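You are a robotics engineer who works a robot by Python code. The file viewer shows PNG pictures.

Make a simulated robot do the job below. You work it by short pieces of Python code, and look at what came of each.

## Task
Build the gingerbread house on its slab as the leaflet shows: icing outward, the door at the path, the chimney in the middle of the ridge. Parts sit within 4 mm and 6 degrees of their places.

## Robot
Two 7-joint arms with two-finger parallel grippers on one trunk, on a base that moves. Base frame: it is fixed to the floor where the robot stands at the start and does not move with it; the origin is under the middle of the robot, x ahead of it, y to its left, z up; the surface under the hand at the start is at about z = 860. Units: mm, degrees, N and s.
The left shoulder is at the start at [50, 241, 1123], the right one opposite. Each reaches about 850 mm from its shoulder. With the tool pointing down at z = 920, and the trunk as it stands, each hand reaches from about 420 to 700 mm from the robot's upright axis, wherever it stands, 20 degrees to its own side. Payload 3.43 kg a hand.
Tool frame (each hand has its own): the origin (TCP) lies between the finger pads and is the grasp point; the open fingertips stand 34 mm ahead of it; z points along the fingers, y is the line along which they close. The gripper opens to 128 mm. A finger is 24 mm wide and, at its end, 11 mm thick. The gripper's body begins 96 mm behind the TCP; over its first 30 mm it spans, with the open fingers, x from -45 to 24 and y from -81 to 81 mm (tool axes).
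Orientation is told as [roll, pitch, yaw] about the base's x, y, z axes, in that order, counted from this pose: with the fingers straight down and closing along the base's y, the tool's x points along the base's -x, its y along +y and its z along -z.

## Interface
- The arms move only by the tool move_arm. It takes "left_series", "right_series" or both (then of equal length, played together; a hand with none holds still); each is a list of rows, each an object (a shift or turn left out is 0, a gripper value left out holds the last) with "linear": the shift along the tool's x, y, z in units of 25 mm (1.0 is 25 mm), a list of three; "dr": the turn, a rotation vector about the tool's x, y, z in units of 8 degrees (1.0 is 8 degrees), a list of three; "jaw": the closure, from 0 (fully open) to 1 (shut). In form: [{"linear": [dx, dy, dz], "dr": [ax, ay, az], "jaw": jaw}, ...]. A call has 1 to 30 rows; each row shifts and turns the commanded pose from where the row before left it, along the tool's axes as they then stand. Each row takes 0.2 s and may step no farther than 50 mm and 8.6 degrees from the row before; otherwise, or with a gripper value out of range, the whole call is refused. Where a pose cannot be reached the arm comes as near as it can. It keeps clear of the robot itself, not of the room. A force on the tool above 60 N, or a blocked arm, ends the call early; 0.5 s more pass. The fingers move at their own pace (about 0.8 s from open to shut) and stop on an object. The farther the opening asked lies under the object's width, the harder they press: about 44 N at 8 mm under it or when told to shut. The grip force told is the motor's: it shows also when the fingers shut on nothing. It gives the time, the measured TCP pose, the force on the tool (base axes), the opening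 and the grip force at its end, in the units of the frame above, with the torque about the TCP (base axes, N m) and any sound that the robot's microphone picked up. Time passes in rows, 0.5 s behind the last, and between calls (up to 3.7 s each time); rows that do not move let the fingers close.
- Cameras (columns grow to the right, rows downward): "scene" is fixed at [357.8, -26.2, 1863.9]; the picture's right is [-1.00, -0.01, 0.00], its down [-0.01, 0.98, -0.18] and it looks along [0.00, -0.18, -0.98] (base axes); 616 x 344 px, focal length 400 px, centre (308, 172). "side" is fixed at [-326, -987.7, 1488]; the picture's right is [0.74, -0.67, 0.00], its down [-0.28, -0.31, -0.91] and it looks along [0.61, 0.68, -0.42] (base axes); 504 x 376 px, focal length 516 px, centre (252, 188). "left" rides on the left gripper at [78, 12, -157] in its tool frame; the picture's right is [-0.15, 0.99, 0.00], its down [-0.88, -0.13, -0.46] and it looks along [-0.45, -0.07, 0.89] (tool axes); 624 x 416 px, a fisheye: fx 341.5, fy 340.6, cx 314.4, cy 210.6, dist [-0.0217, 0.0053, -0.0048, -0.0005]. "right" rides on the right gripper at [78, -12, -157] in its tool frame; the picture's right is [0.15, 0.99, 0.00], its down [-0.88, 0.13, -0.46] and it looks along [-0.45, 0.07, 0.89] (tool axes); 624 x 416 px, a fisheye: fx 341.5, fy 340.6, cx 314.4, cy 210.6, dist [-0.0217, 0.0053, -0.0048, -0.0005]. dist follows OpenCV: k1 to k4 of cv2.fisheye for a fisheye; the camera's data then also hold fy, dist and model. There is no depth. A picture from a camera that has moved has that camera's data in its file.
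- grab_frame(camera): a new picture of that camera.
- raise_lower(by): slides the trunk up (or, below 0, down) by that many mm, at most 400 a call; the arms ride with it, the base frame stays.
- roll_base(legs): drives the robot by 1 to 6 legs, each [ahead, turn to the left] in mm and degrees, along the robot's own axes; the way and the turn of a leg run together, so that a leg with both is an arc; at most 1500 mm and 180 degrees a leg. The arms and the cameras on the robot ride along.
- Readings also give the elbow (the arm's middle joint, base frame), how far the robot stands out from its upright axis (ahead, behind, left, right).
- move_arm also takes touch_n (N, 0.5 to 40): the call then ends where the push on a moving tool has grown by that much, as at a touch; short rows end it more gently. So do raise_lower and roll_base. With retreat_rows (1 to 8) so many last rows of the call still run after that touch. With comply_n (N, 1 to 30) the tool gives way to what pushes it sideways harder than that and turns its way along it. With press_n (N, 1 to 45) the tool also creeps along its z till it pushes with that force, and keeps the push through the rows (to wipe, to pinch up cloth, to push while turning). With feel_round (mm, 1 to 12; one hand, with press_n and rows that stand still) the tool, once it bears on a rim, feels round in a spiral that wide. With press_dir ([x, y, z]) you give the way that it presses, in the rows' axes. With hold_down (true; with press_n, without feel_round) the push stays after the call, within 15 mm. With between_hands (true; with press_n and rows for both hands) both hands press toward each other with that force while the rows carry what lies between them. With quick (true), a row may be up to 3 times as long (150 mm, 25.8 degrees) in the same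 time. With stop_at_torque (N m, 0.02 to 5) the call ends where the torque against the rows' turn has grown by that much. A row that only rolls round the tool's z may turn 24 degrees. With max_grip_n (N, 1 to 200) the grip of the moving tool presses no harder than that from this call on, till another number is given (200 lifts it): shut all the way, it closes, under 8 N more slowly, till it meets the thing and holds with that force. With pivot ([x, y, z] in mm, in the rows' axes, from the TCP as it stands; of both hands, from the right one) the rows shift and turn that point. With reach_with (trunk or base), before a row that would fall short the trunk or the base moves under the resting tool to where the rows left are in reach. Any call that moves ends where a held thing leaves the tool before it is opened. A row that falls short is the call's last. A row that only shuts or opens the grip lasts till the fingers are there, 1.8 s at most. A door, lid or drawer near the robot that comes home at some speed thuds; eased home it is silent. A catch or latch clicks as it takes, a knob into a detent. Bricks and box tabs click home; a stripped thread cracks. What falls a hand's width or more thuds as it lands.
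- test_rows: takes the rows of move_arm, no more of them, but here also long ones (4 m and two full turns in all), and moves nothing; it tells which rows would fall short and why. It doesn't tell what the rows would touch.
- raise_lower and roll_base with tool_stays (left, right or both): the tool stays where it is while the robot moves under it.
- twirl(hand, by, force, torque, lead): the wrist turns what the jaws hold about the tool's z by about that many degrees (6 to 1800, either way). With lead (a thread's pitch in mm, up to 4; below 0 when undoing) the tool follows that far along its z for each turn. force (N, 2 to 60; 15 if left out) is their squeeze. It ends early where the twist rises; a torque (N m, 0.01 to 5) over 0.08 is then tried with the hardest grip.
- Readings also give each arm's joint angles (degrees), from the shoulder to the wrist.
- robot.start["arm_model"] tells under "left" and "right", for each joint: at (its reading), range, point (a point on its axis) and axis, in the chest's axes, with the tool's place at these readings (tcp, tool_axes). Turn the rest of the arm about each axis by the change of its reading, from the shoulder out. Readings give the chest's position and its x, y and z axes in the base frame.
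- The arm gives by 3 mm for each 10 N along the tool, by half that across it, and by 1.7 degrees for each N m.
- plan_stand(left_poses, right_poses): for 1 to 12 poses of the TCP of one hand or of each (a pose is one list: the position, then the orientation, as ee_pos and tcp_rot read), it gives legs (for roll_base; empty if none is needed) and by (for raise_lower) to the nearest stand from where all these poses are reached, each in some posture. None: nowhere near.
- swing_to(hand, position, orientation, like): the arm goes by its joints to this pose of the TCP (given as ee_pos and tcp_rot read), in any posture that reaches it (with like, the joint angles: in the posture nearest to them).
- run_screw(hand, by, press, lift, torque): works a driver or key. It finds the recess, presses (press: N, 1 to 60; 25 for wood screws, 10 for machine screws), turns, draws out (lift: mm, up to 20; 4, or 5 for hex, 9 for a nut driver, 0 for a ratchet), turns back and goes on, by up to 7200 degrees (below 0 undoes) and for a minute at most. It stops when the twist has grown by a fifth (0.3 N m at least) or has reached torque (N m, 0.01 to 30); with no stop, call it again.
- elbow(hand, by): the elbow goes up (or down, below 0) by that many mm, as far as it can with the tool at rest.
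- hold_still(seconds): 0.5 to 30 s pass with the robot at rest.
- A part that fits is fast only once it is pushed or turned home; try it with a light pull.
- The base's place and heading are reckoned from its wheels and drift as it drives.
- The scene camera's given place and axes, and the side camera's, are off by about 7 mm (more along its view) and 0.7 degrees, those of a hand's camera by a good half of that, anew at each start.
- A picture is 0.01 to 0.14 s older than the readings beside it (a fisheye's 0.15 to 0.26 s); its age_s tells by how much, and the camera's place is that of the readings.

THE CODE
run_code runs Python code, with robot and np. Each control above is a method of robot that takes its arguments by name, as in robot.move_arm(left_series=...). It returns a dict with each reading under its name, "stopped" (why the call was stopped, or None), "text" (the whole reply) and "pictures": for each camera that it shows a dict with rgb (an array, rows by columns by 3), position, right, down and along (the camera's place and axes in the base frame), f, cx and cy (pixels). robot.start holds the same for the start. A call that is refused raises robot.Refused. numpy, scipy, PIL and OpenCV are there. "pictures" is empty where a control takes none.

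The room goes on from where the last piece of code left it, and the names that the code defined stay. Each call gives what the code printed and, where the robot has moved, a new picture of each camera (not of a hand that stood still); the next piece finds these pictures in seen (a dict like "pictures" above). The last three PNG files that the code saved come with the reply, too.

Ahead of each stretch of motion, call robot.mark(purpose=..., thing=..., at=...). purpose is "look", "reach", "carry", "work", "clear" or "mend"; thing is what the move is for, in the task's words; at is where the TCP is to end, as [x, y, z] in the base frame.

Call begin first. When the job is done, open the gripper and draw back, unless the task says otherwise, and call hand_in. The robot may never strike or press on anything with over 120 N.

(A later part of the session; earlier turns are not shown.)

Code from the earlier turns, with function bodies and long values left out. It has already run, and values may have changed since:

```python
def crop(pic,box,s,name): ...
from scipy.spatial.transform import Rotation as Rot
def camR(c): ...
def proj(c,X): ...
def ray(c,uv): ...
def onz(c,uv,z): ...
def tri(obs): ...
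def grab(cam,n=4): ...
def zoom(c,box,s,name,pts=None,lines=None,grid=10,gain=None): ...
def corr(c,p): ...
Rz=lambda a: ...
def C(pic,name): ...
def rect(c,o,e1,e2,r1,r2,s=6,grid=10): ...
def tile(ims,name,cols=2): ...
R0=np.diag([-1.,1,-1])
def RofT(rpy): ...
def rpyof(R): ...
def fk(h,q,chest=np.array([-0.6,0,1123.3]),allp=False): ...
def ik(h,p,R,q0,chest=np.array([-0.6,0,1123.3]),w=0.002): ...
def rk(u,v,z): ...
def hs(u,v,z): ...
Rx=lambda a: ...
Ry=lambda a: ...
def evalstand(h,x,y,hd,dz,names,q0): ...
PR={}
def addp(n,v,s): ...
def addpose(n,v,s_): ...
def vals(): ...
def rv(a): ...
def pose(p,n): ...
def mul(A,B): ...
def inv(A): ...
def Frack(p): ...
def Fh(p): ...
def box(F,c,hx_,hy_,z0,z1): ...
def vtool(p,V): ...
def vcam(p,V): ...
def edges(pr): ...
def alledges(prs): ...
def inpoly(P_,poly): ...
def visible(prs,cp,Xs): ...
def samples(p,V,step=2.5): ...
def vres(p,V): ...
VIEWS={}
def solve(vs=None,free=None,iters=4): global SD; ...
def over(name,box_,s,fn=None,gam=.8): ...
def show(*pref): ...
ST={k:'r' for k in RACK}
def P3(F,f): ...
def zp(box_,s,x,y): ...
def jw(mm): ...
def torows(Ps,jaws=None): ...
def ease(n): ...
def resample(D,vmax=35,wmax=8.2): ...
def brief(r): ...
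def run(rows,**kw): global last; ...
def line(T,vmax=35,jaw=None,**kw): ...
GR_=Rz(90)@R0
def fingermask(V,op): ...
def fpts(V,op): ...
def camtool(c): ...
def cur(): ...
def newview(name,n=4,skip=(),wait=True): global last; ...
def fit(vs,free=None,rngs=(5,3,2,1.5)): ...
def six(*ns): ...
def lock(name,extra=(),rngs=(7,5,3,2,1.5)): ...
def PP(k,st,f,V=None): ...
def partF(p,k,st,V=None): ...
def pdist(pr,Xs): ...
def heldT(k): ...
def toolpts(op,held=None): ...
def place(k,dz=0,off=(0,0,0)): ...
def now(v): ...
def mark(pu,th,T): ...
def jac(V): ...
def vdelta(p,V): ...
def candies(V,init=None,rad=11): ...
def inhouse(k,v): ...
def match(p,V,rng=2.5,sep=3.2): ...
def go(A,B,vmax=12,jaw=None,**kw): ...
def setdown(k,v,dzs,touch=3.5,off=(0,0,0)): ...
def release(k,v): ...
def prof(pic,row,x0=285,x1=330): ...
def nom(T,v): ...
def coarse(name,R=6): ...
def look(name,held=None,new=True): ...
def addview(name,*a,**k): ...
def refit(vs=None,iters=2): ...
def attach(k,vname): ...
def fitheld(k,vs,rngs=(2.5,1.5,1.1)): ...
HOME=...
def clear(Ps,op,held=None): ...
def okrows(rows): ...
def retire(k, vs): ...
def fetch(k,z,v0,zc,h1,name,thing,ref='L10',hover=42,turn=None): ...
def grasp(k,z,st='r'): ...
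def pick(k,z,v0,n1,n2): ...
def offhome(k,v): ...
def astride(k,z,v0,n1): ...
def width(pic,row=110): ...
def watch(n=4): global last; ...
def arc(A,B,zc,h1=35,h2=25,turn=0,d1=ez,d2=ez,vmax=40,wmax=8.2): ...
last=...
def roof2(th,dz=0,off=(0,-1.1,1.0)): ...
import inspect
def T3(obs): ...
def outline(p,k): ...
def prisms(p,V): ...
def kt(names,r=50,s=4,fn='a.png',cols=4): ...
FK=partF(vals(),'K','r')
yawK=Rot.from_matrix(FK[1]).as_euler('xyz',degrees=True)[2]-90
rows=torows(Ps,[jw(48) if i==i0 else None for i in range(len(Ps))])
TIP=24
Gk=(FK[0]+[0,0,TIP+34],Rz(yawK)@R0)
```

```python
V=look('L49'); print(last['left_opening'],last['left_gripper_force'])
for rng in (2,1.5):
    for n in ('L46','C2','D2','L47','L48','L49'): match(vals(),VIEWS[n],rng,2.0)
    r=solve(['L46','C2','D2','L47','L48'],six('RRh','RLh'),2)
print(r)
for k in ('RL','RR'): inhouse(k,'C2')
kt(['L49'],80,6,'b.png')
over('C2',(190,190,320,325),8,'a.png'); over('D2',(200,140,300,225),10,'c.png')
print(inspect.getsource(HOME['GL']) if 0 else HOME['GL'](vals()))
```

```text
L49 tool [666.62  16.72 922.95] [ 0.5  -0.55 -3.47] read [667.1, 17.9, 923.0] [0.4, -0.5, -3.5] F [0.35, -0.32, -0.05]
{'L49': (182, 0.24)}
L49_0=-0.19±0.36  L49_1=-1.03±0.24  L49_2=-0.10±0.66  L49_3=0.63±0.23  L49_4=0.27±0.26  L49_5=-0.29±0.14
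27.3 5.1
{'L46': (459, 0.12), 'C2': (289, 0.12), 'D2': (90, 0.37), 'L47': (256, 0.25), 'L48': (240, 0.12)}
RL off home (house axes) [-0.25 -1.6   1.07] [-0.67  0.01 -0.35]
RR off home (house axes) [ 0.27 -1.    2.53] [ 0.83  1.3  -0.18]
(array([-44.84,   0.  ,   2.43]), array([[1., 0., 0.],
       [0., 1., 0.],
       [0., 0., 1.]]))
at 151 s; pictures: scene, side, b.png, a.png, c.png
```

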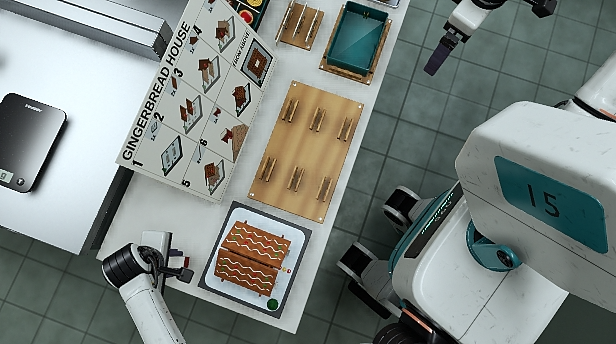

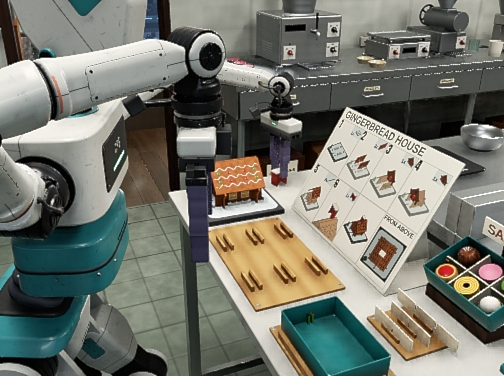

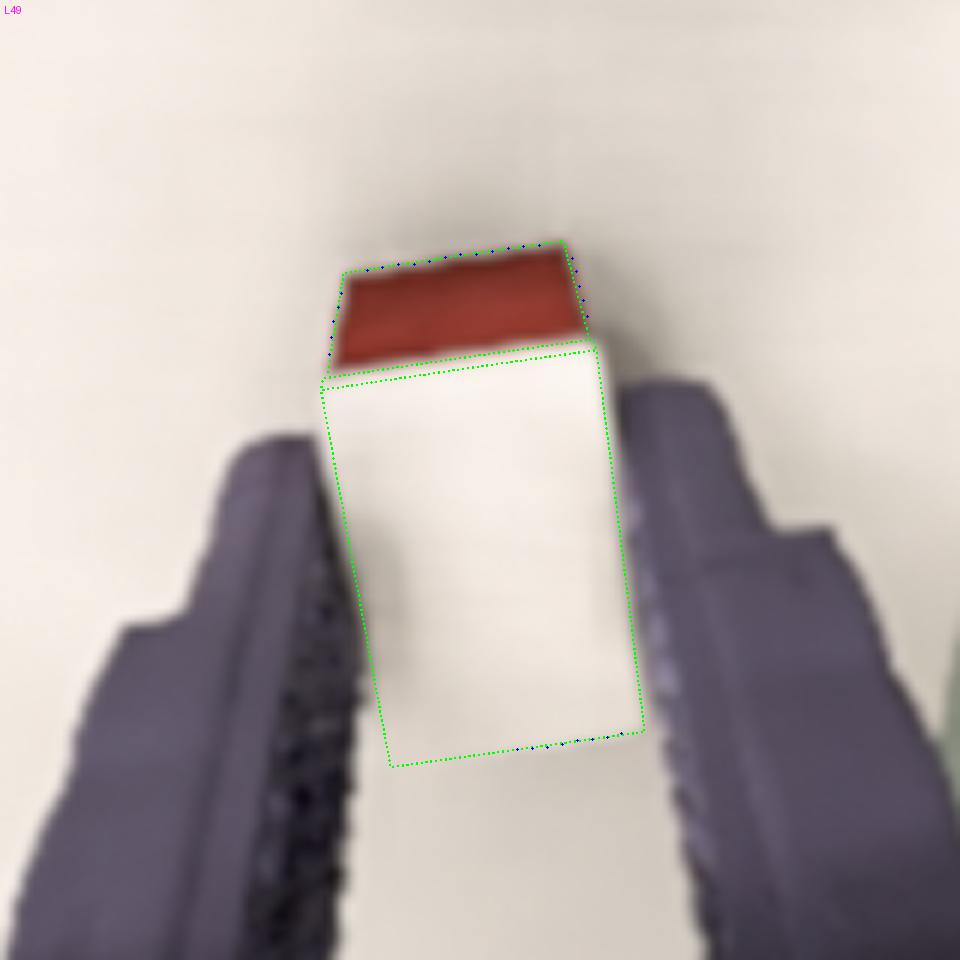

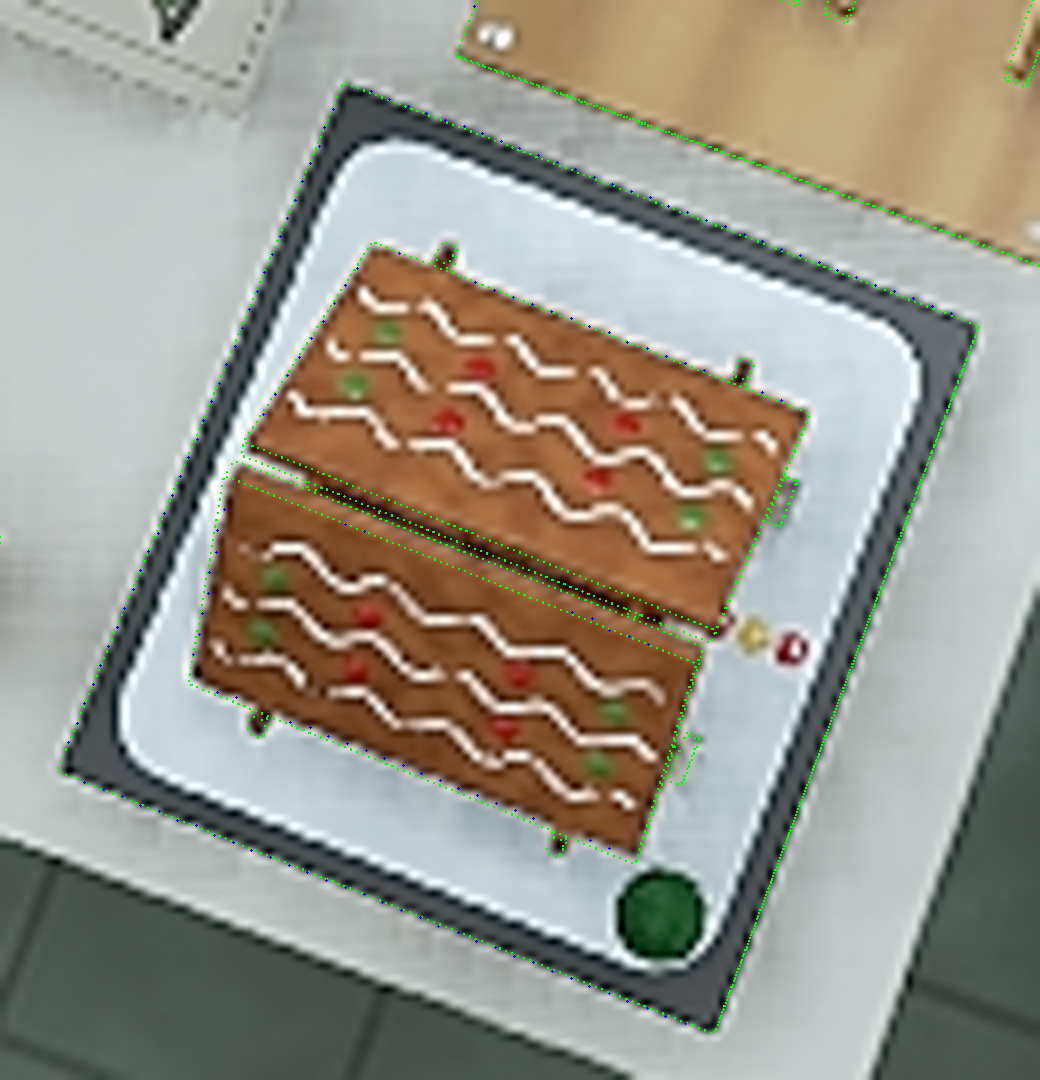

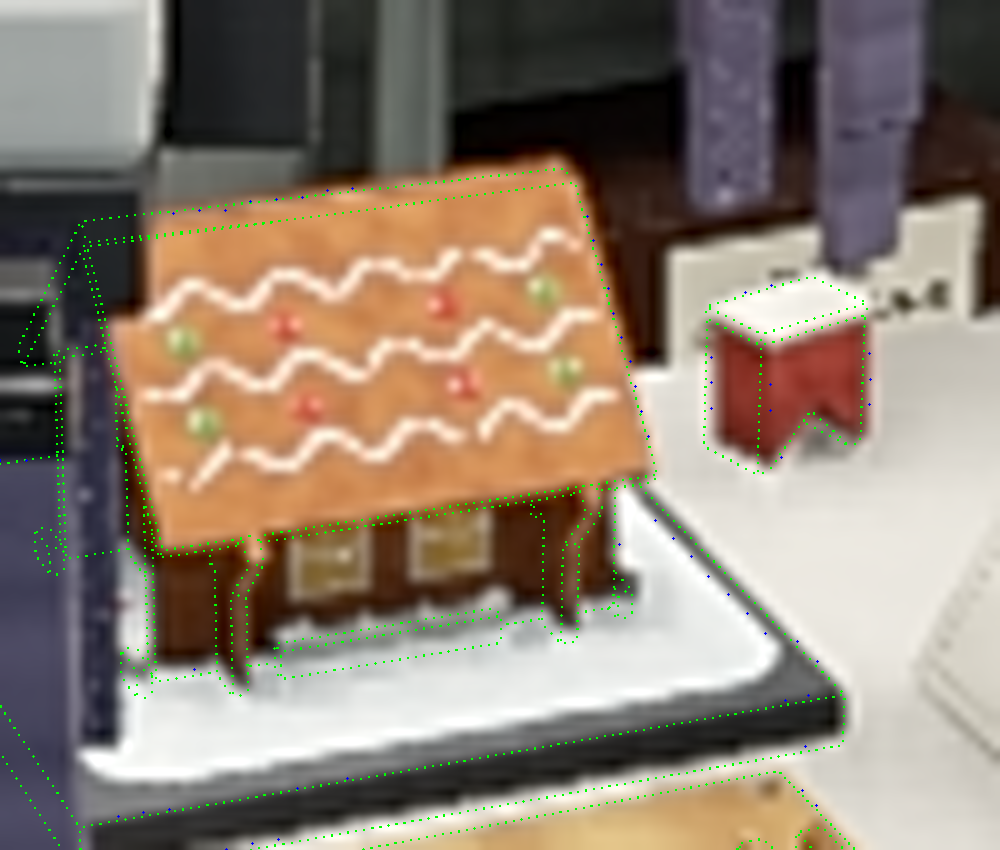

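```python
HOME['K']=lambda p:(np.array([0,0,102.]),np.eye(3))
PR['kO'][0]=PR['kO'][1]=1.0; PR['thK'][0]=PR['thK'][1]=24.8
for i in range(6): PR[f'L49_{i}'][0]=PR[f'L48_{i}'][0]
p=vals(); F=partF(p,'K','r'); F=(F[0],F[1]@Rz(180))
G=mul((np.zeros(3),GR_),mul(inv(now('L49')),F)); rvv=Rot.from_matrix(G[1]).as_rotvec(degrees=True); print(G[0],rvv)
addpose('Kt',[*G[0],*rvv],[1,.8,.6,1,1.5,.7]); ST['K']='t'
OFF=(0,-1.2,0)
Pk=place('K',0,OFF); print(Pk[0],rpyof(Pk[1]))
print([(n,rpyof(VIEWS[n]['tcp'][1]).round(),VIEWS[n]['tcp'][0].round()) for n in VIEWS if n[0]=='L' and 'tcp' in VIEWS[n] and abs(rpyof(VIEWS[n]['tcp'][1])[2]-71)<8])
```

```text
[  0.73  -1.09 -58.65] [-0.14 -0.67 -0.35]
[ 482.3     5.33 1038.73] [ 0.67 -0.14 71.19]
[('L2', array([-0., -0., 72.]), array([ 272., -324.,  985.])), ('L3', array([ 0., -0., 72.]), array([ 270., -325.,  926.])), ('L4', array([ 0., -0., 72.]), array([ 270., -325.,  926.])), ('L9', array([ 0., -0., 72.]), array([ 323., -170.,  965.])), ('L10', array([-0., -0., 71.]), array([ 322., -170.,  924.])), ('L11', array([ 0., -0., 71.]), array([ 322., -171.,  925.])), ('L18', array([-0., -0., 72.]), array([ 342., -348., 1007.])), ('L19', array([-0.,  0., 72.]), array([ 340., -349.,  967.])), ('L20', array([-0.,  0., 72.]), array([ 340., -349.,  967.])), ('L21', array([-0.,  0., 72.]), array([ 340., -349.,  967.])), ('L26', array([ 0., -0., 71.]), array([ 392., -195., 1021.])), ('L27', array([-0.,  0., 72.]), array([ 394., -191.,  967.])), ('L28', array([-0.,  0., 72.]), array([ 394., -191.,  967.])), ('L29', array([-0.,  0., 70.]), array([ 443.,   18., 1047.])), ('L30', array([-0.,  0., 70.]), array([ 443.,   17., 1013.])), ('L31', array([-0., -0., 70.]), array([440.,  18., 975.])), ('L32', array([-1.,  0., 70.]), array([440.,  18., 976.])), ('L33',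 array([ 0., -0., 72.]), array([ 466., -215., 1000.])), ('L34', array([-0., -0., 71.]), array([ 463., -216.,  959.])), ('L35', array([-0.,  0., 72.]), array([ 463., -217.,  960.])), ('L36', array([-0.,  0., 71.]), array([ 463., -217.,  969.])), ('L41', array([-0.,  0., 71.]), array([ 410., -372.,  999.])), ('L42', array([-0.,  0., 72.]), array([ 411., -371.,  969.])), ('L43', array([-0.,  0., 72.]), array([ 410., -371.,  969.]))]
at 151 s; pictures: none, as the robot has not moved
```

```python
PR['Kt_0'][0]=PR['Kt_0'][1]=.35
A=VIEWS['L49']['tcp']; Hv=nom(place('K',22,OFF),'L29')
Ps=arc(A,Hv,1090,h1=70,h2=12,vmax=32)
for T in Ps: print(T[0],rpyof(T[1]),end=' '); clear([T],27.3,'K')
rows=torows(Ps); okrows(rows)
```

```text
[666.62  16.72 922.95] [ 0.5  -0.55 -3.47] slab:43
[666.62  16.72 933.06] [ 0.5  -0.55 -3.47] slab:43
[666.62  16.72 953.29] [ 0.5  -0.55 -3.47] slab:46
[666.62  16.72 983.63] [ 0.5  -0.55 -3.47] slab:64
[ 666.46   16.71 1013.97] [ 0.5  -0.55 -3.4 ] RR:84
[ 661.71   16.35 1043.82] [ 0.49 -0.54 -1.48] RR:87
[ 645.5   15.1 1067.6] [ 0.49 -0.49  5.1 ] RR:80
[ 626.34   13.62 1078.11] [ 0.49 -0.44 12.87] RR:68
[ 607.17   12.15 1083.39] [ 0.49 -0.39 20.65] RR:56
[ 588.01   10.67 1086.4 ] [ 0.51 -0.34 28.42] RR:46
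[ 568.84    9.19 1088.01] [ 0.53 -0.29 36.2 ] RR:41
[ 549.68    7.72 1088.56] [ 0.55 -0.25 43.97] RR:40
[ 530.51    6.24 1088.2 ] [ 0.59 -0.21 51.75] RR:39
[ 511.35    4.77 1086.82] [ 0.62 -0.17 59.52] RR:38
[ 492.18    3.29 1083.26] [ 0.67 -0.14 67.3 ] RR:36
[ 483.49    2.62 1070.67] [ 0.69 -0.13 70.82] RR:22
[ 483.49    2.62 1060.55] [ 0.69 -0.13 70.82] RR:13
16 every row is in reach
at 151 s; pictures: scene, side
```

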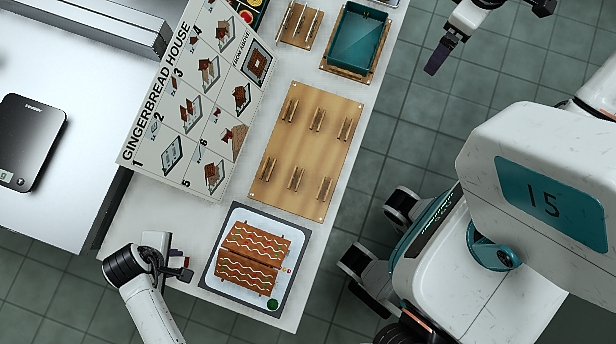

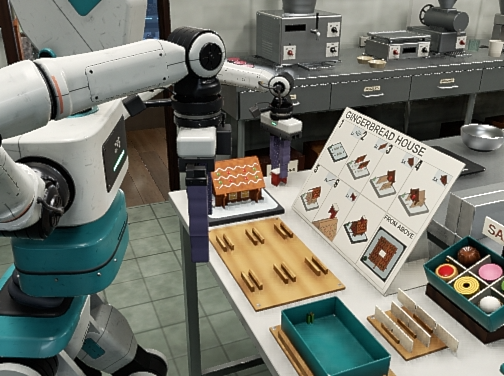

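```python
mark('carry','chimney',place('K',0,OFF))
run(rows)
V=newview('L50',skip=('Kc',)); look('L50','K',new=False)
print(last['left_opening'],last['left_gripper_force'])
over('L50',(140,20,500,300),3,'a.png')
addview('D3','side',grab('side',10),{k:v for k,v in ST.items() if k!='K'})
F=partF(vals(),'K','t',VIEWS['L50']); A_,B_=edges((F,)+outline(vals(),'K'))
zoom(vcam(vals(),VIEWS['D3']),(200,110,280,190),12,'b.png',lines=[[a,b] for a,b in zip(A_,B_)],grid=0)
```

```text
t 154.4 pos [482.6, 2.6, 1058.8] rot [0.7, 0.1, 70.8] F [0.3, 0.0, -0.8] T [-0.03, 0.03, 0.01] open 27.3 grip 6.1 
  q [145.7, 59.4, -125.2, 111.5, -60.2, 95.2, -26.1] chest [0.5, 0.6, 1124.3] base [0.8, -1.2, -38.4] stopped: None
  > left joints allow a turn about the tool's z of: [150.0, -200.0]
L50 tool [ 483.5     1.79 1058.29] [ 0.6  -0.01 70.75] read [482.7, 2.5, 1059.2] [0.6, 0.1, 70.8] F [-0.31, -0.08, -0.3]
{'L50': (357, 0.19)}
L50_0=0.80±0.40  L50_1=-0.46±0.45  L50_2=2.30±0.45  L50_3=0.54±0.18  L50_4=-0.18±0.15  L50_5=-0.10±0.11
K off home (house axes) [ 0.41 -3.01 21.77] [ 0.27  0.13 -0.31]
held edge residual 0.2749999999795257 11
27.3 6.1
at 155 s; pictures: scene, left, side, a.png, b.png
```

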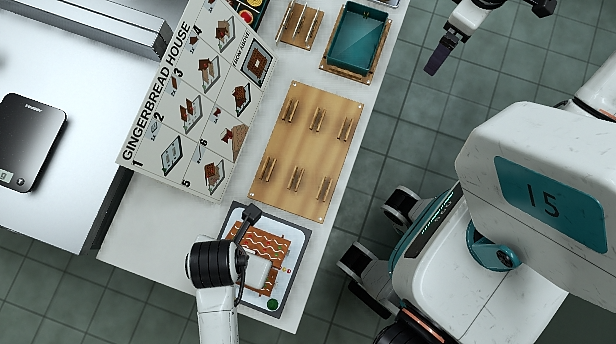

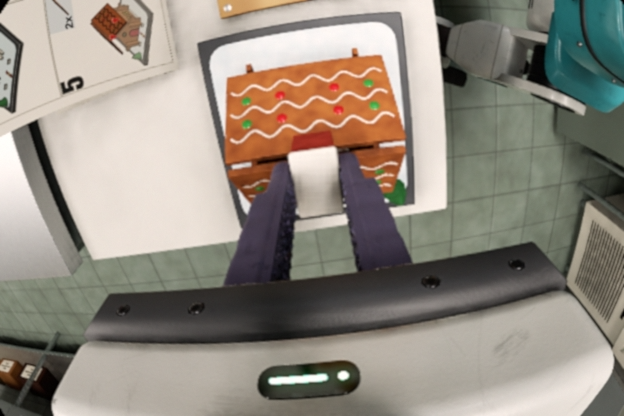

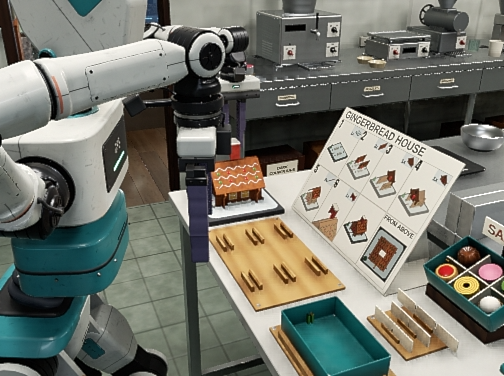

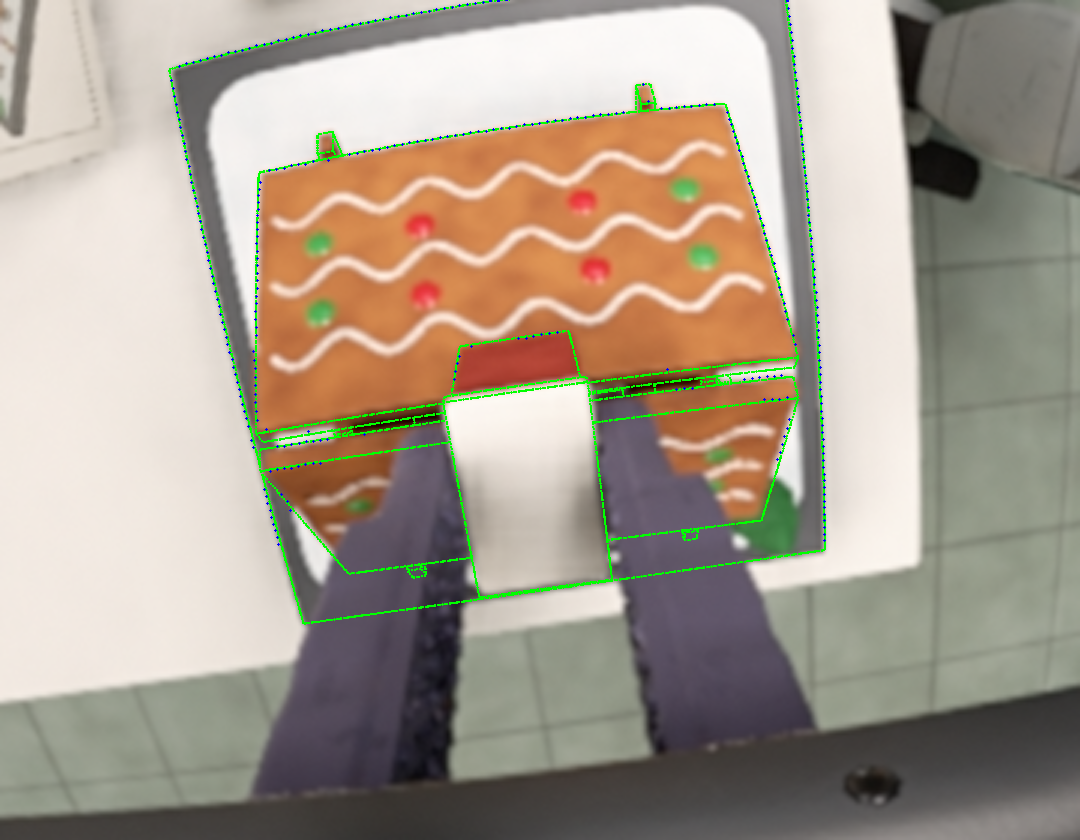

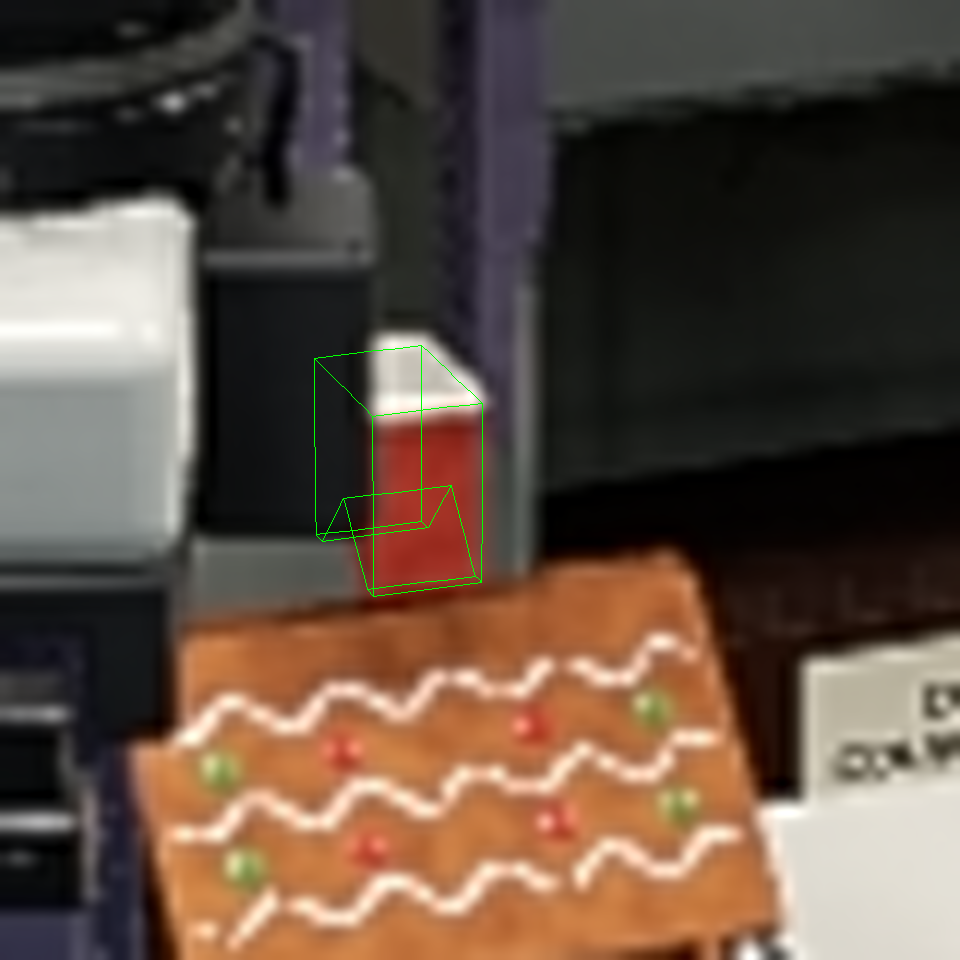

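```python
for rng in (1.5,1.3):
    for n in ('L46','C2','L50'): match(vals(),VIEWS[n],rng,2.0)
    r=solve(['L46','C2','L47','L48','L50'],six('RRh','RLh','L50','L46'),2)
for k in ('RL','RR','K'): inhouse(k,'L50')
p=vals(); tops=[]
for k in ('RL','RR'):
    F=mul(inv(Fh(p)),partF(p,k,'h')); A_,B_=edges((F,)+outline(p,k)[:1]+(p['th'+k],)); tops.append((A_[1]+A_[2])/2); print(k,A_[1],A_[2])
a,b=tops; vA=(a[1]+b[1])/2+(b[2]-a[2])/2; zA=a[2]+vA-a[1]; print('virtual apex',vA,zA)
OFF=(0,float(np.clip(vA,-1.5,-.5)),0)
mark('carry','chimney',place('K',0,OFF))
go(now('L50'),place('K',7,OFF),7)
V=newview('L51',skip=('Kc',)); look('L51','K',new=False)
over('L51',(140,20,500,300),3,'a.png')
```

```text
RL off home (house axes) [-0.51 -1.62  0.18] [-0.44  0.07 -0.25]
RR off home (house axes) [ 0.4  -0.98  0.98] [ 0.42  0.81 -0.08]
K off home (house axes) [ 0.1  -2.2  20.86] [-0.21  0.07 -0.27]
RL [-68.03  -5.91 110.66] [ 67.68  -6.51 110.48]
RR [ 69.05   4.11 110.99] [-66.64   4.29 112.91]
virtual apex -0.3152967060507983 116.46524278581829
t 155.7 pos [483.5, 5.1, 1045.5] rot [0.6, 0.1, 70.7] F [0.8, 0.2, -0.2] T [0.0, -0.01, -0.01] open 27.3 grip 5.6 
  q [144.5, 60.5, -125.7, 112.8, -61.9, 93.9, -26.0] chest [0.4, 0.6, 1124.3] base [0.8, -1.2, -38.4] stopped: None
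  > left joints allow a turn about the tool's z of: [150.0, -200.0]
L51 tool [ 484.5     3.13 1045.88] [ 0.62 -0.07 70.67] read [483.6, 5.1, 1045.8] [0.6, 0.1, 70.8] F [-0.06, 0.03, -0.3]
{'L51': (448, 0.22)}
L51_0=1.17±0.27  L51_1=1.48±0.23  L51_2=0.53±0.30  L51_3=0.05±0.10  L51_4=-0.15±0.12  L51_5=-0.10±0.09
K off home (house axes) [0.72 0.04 7.63] [-0.15  0.02 -0.39]
held edge residual 0.2909090908875723 11
at 156 s; pictures: scene, left, side, a.png
```

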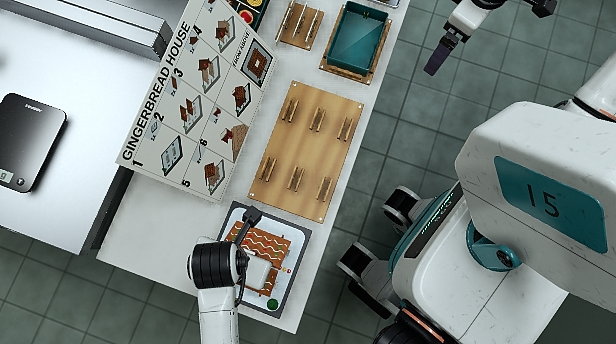

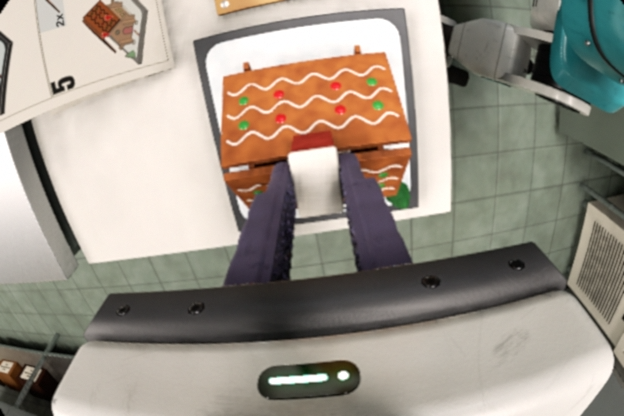

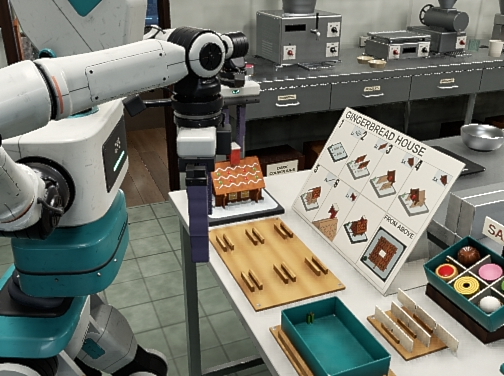

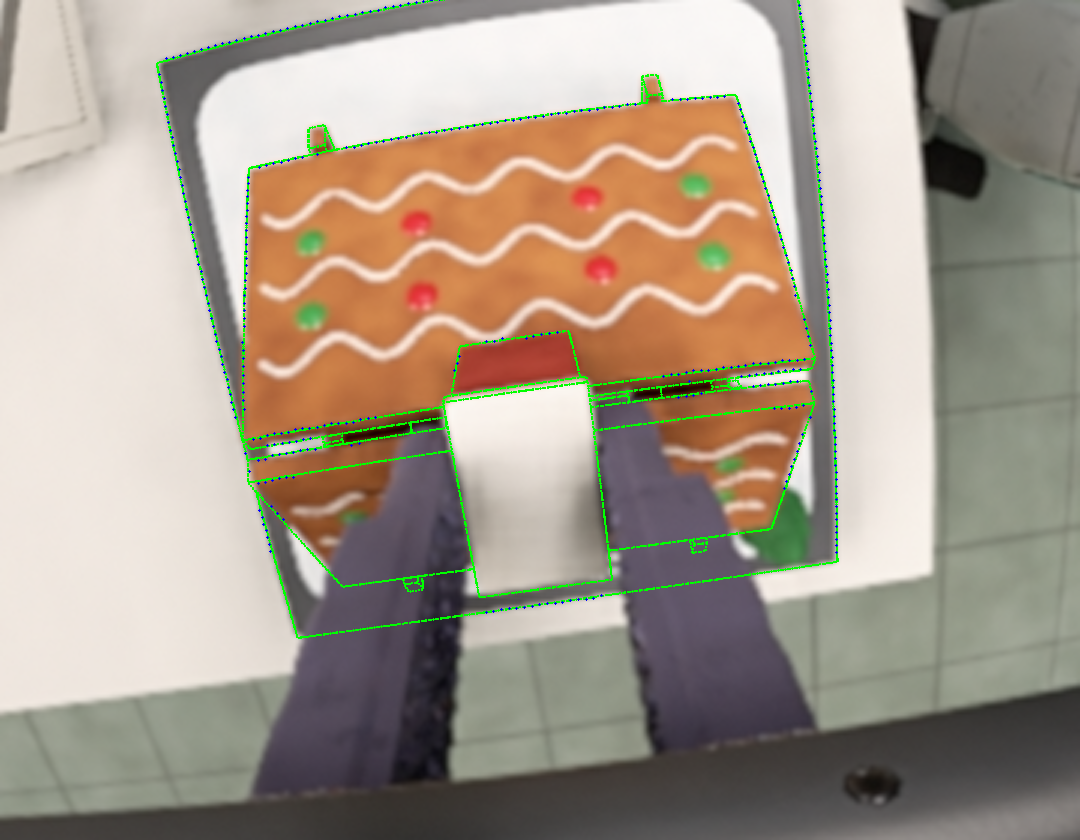

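```python
OFF=(0.2,-0.8,0)
mark('carry','chimney',place('K',-1,OFF))
setdown('K','L51',[5,3,1.8,.8,-.2,-1.2,-2.2,-3.2,-4.2],touch=2.0,off=OFF)
V=newview('L52',skip=('Kc',)); look('L52','K',new=False)
over('L52',(140,20,500,300),3,'a.png')
sd=dict(vcam(vals(),VIEWS['D3'])); sd['rgb']=grab('side',10)['rgb']
F=partF(vals(),'K','t',VIEWS['L52']); A_,B_=edges((F,)+outline(vals(),'K'))
zoom(sd,(200,120,280,200),12,'b.png',lines=[[a,b] for a,b in zip(A_,B_)],grid=0)
```

```text
t 157.9 pos [483.8, 3.5, 1038.3] rot [0.2, -0.2, 71.3] F [-0.4, -0.4, 0.5] T [-0.04, 0.0, -0.01] open 27.3 grip 5.7 
  q [142.1, 61.4, -123.3, 113.8, -63.5, 94.2, -24.3] chest [0.6, 0.1, 1123.0] base [0.8, -1.2, -38.4] stopped: stopped in row 6 (left hand): the force on the tool changed by as much as was asked; the commanded pose now lies on the row's line, as far along as the tool got
  > left joints allow a turn about the tool's z of: [150.0, -200.0]
  > stopped in row 6 (left hand): the force on the tool changed by as much as was asked; the commanded pose now lies on the row's line, as far along as the tool got
L52 tool [ 483.45    3.37 1037.96] [ 0.29 -0.16 71.14] read [483.8, 3.5, 1038.3] [0.2, -0.2, 71.3] F [-0.29, -0.54, -0.1]
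{'L52': (451, 0.24)}
L52_0=1.72±0.25  L52_1=0.13±0.21  L52_2=2.56±0.28  L52_3=0.17±0.10  L52_4=-0.17±0.12  L52_5=-0.07±0.09
K off home (house axes) [ 0.99 -0.87  1.79] [ 0.08 -0.3   0.13]
held edge residual 0.25535714284017424 14
at 158 s; pictures: scene, left, side, a.png, b.png
```

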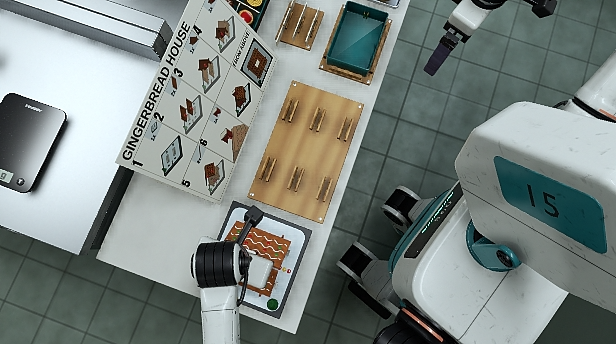

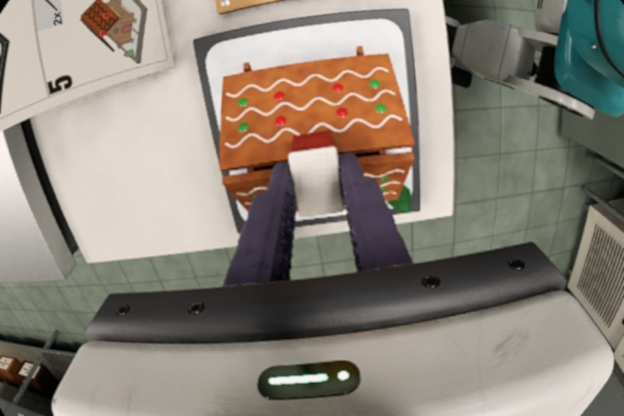

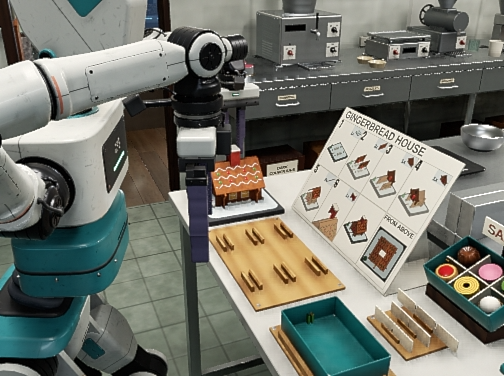

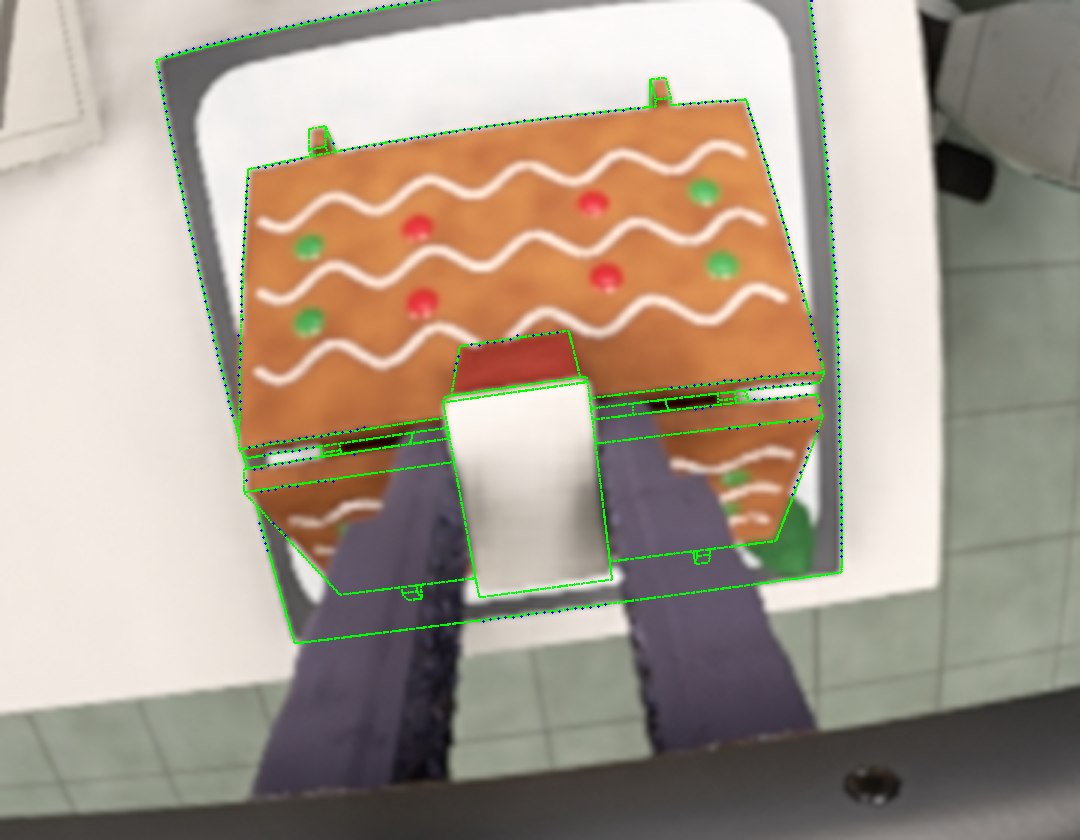

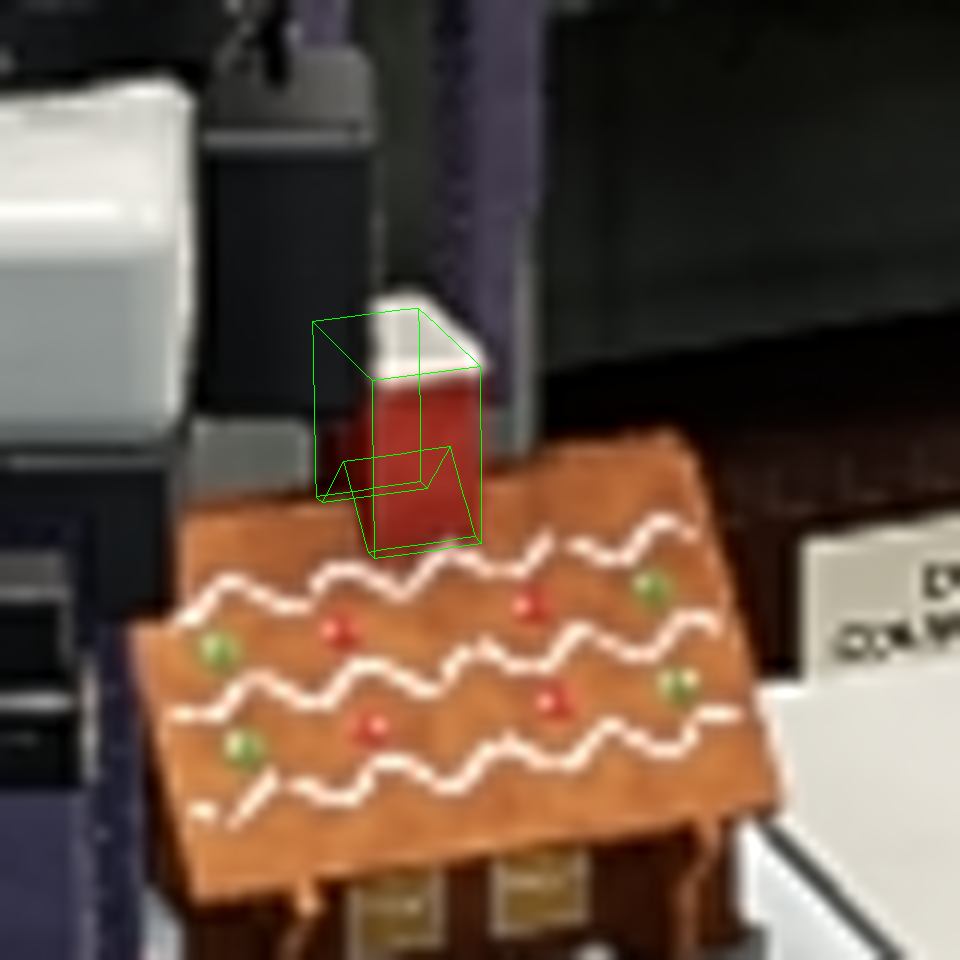

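```python
A=now('L52'); Up=(A[0]+[0,0,60],A[1])
mark('clear','chimney',Up)
release('K','L52')
rows=[dict(jaw=jw(50))]+[dict()]+torows(resample([A,Up],18))
run(rows)
V=newview('L53'); retire('K',['L50','L51','L52']); V['skip']=('K','Kc'); look('L53',new=False); V['skip']=()
for rng in (4,2.5,1.5):
    match(vals(),V,rng,2.0); solve(['L53'],six('Kh'),2)
inhouse('K','L53')
over('L53',(170,20,470,260),4,'a.png')
sd['rgb']=grab('side',10)['rgb']
F=partF(vals(),'K','h'); A_,B_=edges((F,)+outline(vals(),'K'))
zoom(sd,(200,120,280,200),12,'b.png',lines=[[a,b] for a,b in zip(A_,B_)],grid=0)
```

```text
t 160.9 pos [483.7, 2.6, 1098.8] rot [0.4, -0.6, 71.2] F [0.0, -0.8, 0.8] T [-0.01, 0.0, 0.0] open 49.6 grip 0.0 
  q [145.1, 57.6, -118.6, 106.5, -58.1, 102.0, -25.7] chest [0.6, 0.1, 1123.0] base [0.8, -1.2, -38.4] stopped: None
  > left joints allow a turn about the tool's z of: [150.0, -200.0]
L53 tool [ 483.34    1.04 1098.86] [ 0.33 -0.61 71.15] read [483.7, 2.6, 1098.7] [0.4, -0.6, 71.2] F [0.05, 0.07, -0.12]
{'L53': (371, 0.13)}
L53_0=1.25±0.47  L53_1=0.43±0.46  L53_2=1.63±0.41  L53_3=0.33±0.14  L53_4=-0.18±0.14  L53_5=0.00±0.12
K off home (house axes) [ 0.97 -1.7   0.25] [ 1.22 -0.51 -0.43]
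at 161 s; pictures: scene, left, side, a.png, b.png
```

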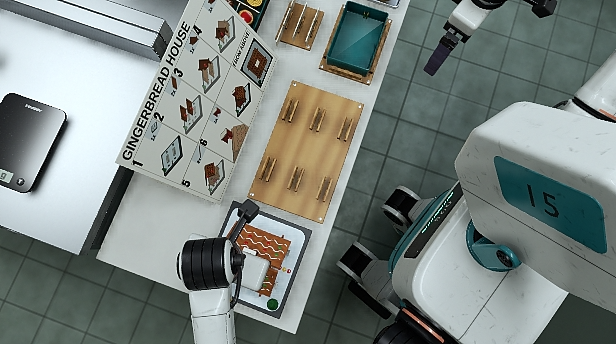

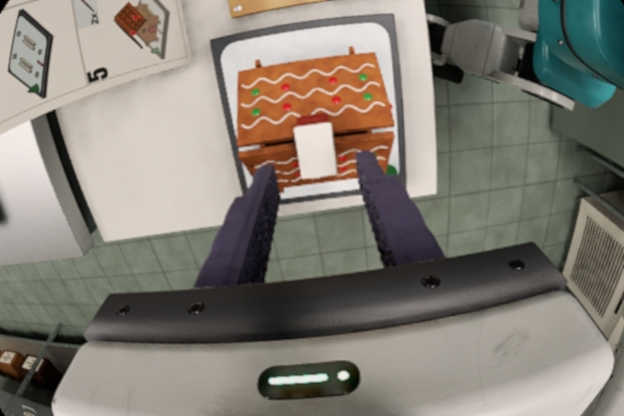

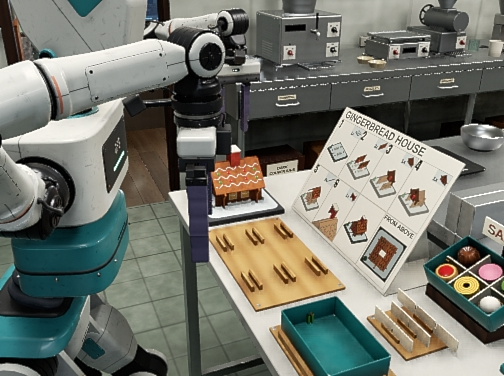

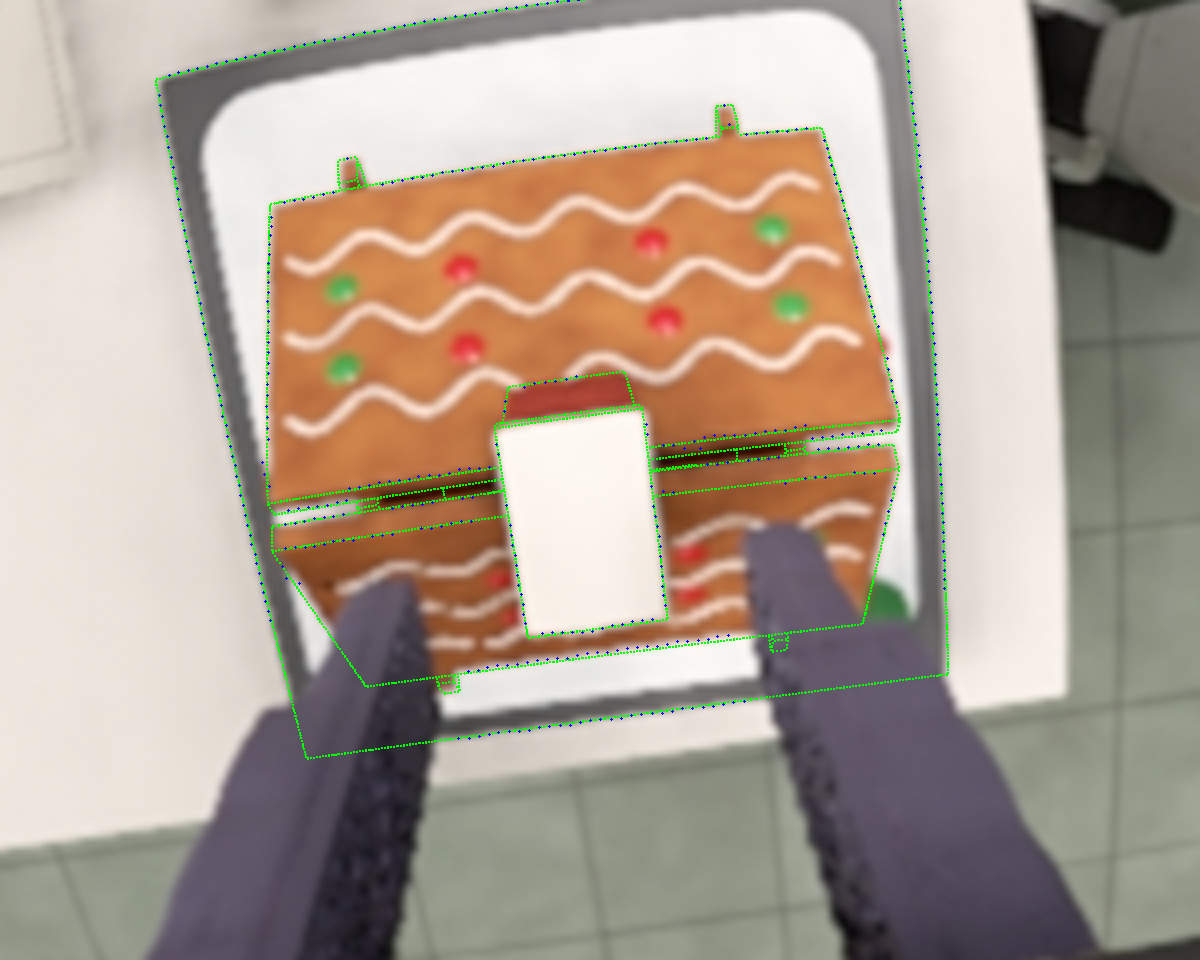

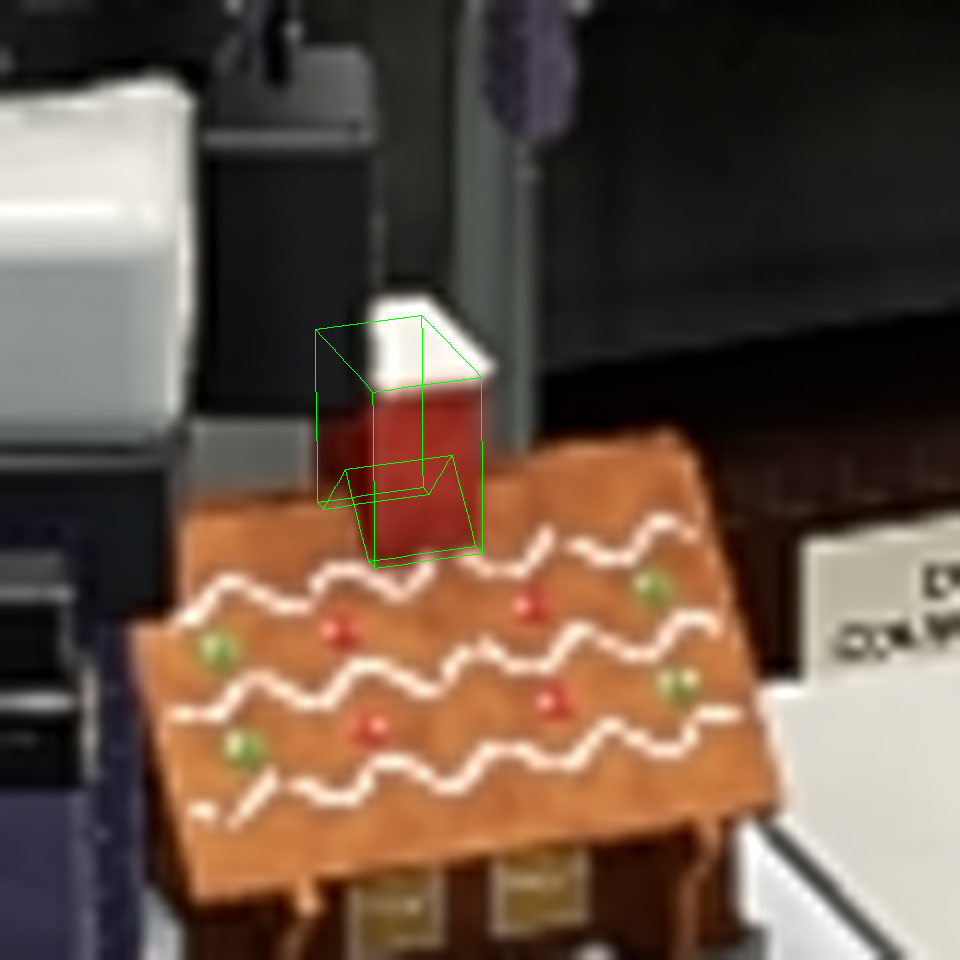

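```python
A=VIEWS['L53']['tcp']; p=vals(); c0=vcam(p,VIEWS['L53'])
Cc=mul(inv(A),(c0['position'],np.array([c0['right'],c0['down'],c0['along']]).T))
Hp=np.array([[0,0,147],[0,0,102],[-45,0,0],[-104,-109,0],[-104,109,0],[104,109,0],[104,-109,0]],float)@Fh(p)[1].T+Fh(p)[0]
for pos,yaw in [((410,170,1130),25),((410,150,1125),35),((400,140,1125),40),((430,190,1130),25)]:
    B=(np.array(pos,float),Rz(yaw)@R0); T=mul(B,Cc); c=dict(c0); c['position']=T[0]; c['right'],c['down'],c['along']=T[1].T
    print(pos,yaw,(T[0]-Fh(p)[0])@Fh(p)[1],proj(c,Hp).round().tolist())
    okrows(torows(resample([A,B],32)))
```

```text
(410, 170, 1130) 25 [-182.82   86.65  419.67] [[125.0, 170.0], [145.0, 155.0], [194.0, 102.0], [151.0, 24.0], [289.0, 110.0], [210.0, 228.0], [93.0, 152.0]]
8 left hand would fall short: row 5, 6, 7, 8 (row 5: joint 1, 6 at its end (1 is at the shoulder); short by 6.0 mm and 1.0 degrees; another posture of the arm reaches the last pose; with reach_with the robot looks for a place from which the rows are in reach)
(410, 150, 1125) 35 [-167.54   57.95  414.67] [[133.0, 148.0], [153.0, 135.0], [208.0, 88.0], [179.0, -0.0], [304.0, 113.0], [201.0, 218.0], [94.0, 121.0]]
8 left hand would fall short: row 6, 7, 8 (row 6: joint 1, 6 at its end (1 is at the shoulder); short by 20.0 mm and 4.0 degrees; another posture of the arm reaches the last pose; with reach_with the robot looks for a place from which the rows are in reach)
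(400, 140, 1125) 40 [-168.74   40.92  414.67] [[137.0, 148.0], [157.0, 134.0], [213.0, 90.0], [192.0, -2.0], [306.0, 123.0], [195.0, 217.0], [95.0, 111.0]]
8 left hand would fall short: row 6, 7, 8 (row 6: joint 1, 6 at its end (1 is at the shoulder); short by 12.0 mm and 2.0 degrees; another posture of the arm reaches the last pose; with reach_with the robot looks for a place from which the rows are in reach)
(430, 190, 1130) 25 [-170.49  112.11  419.67] [[109.0, 146.0], [131.0, 133.0], [182.0, 84.0], [141.0, 8.0], [278.0, 90.0], [199.0, 213.0], [84.0, 137.0]]
9 left hand would fall short: row 6, 7, 8, 9 (row 6: joint 1, 6 at its end (1 is at the shoulder); short by 27.0 mm and 6.0 degrees; another posture of the arm reaches the last pose; with reach_with the robot looks for a place from which the rows are in reach)
at 161 s; pictures: scene, side
```

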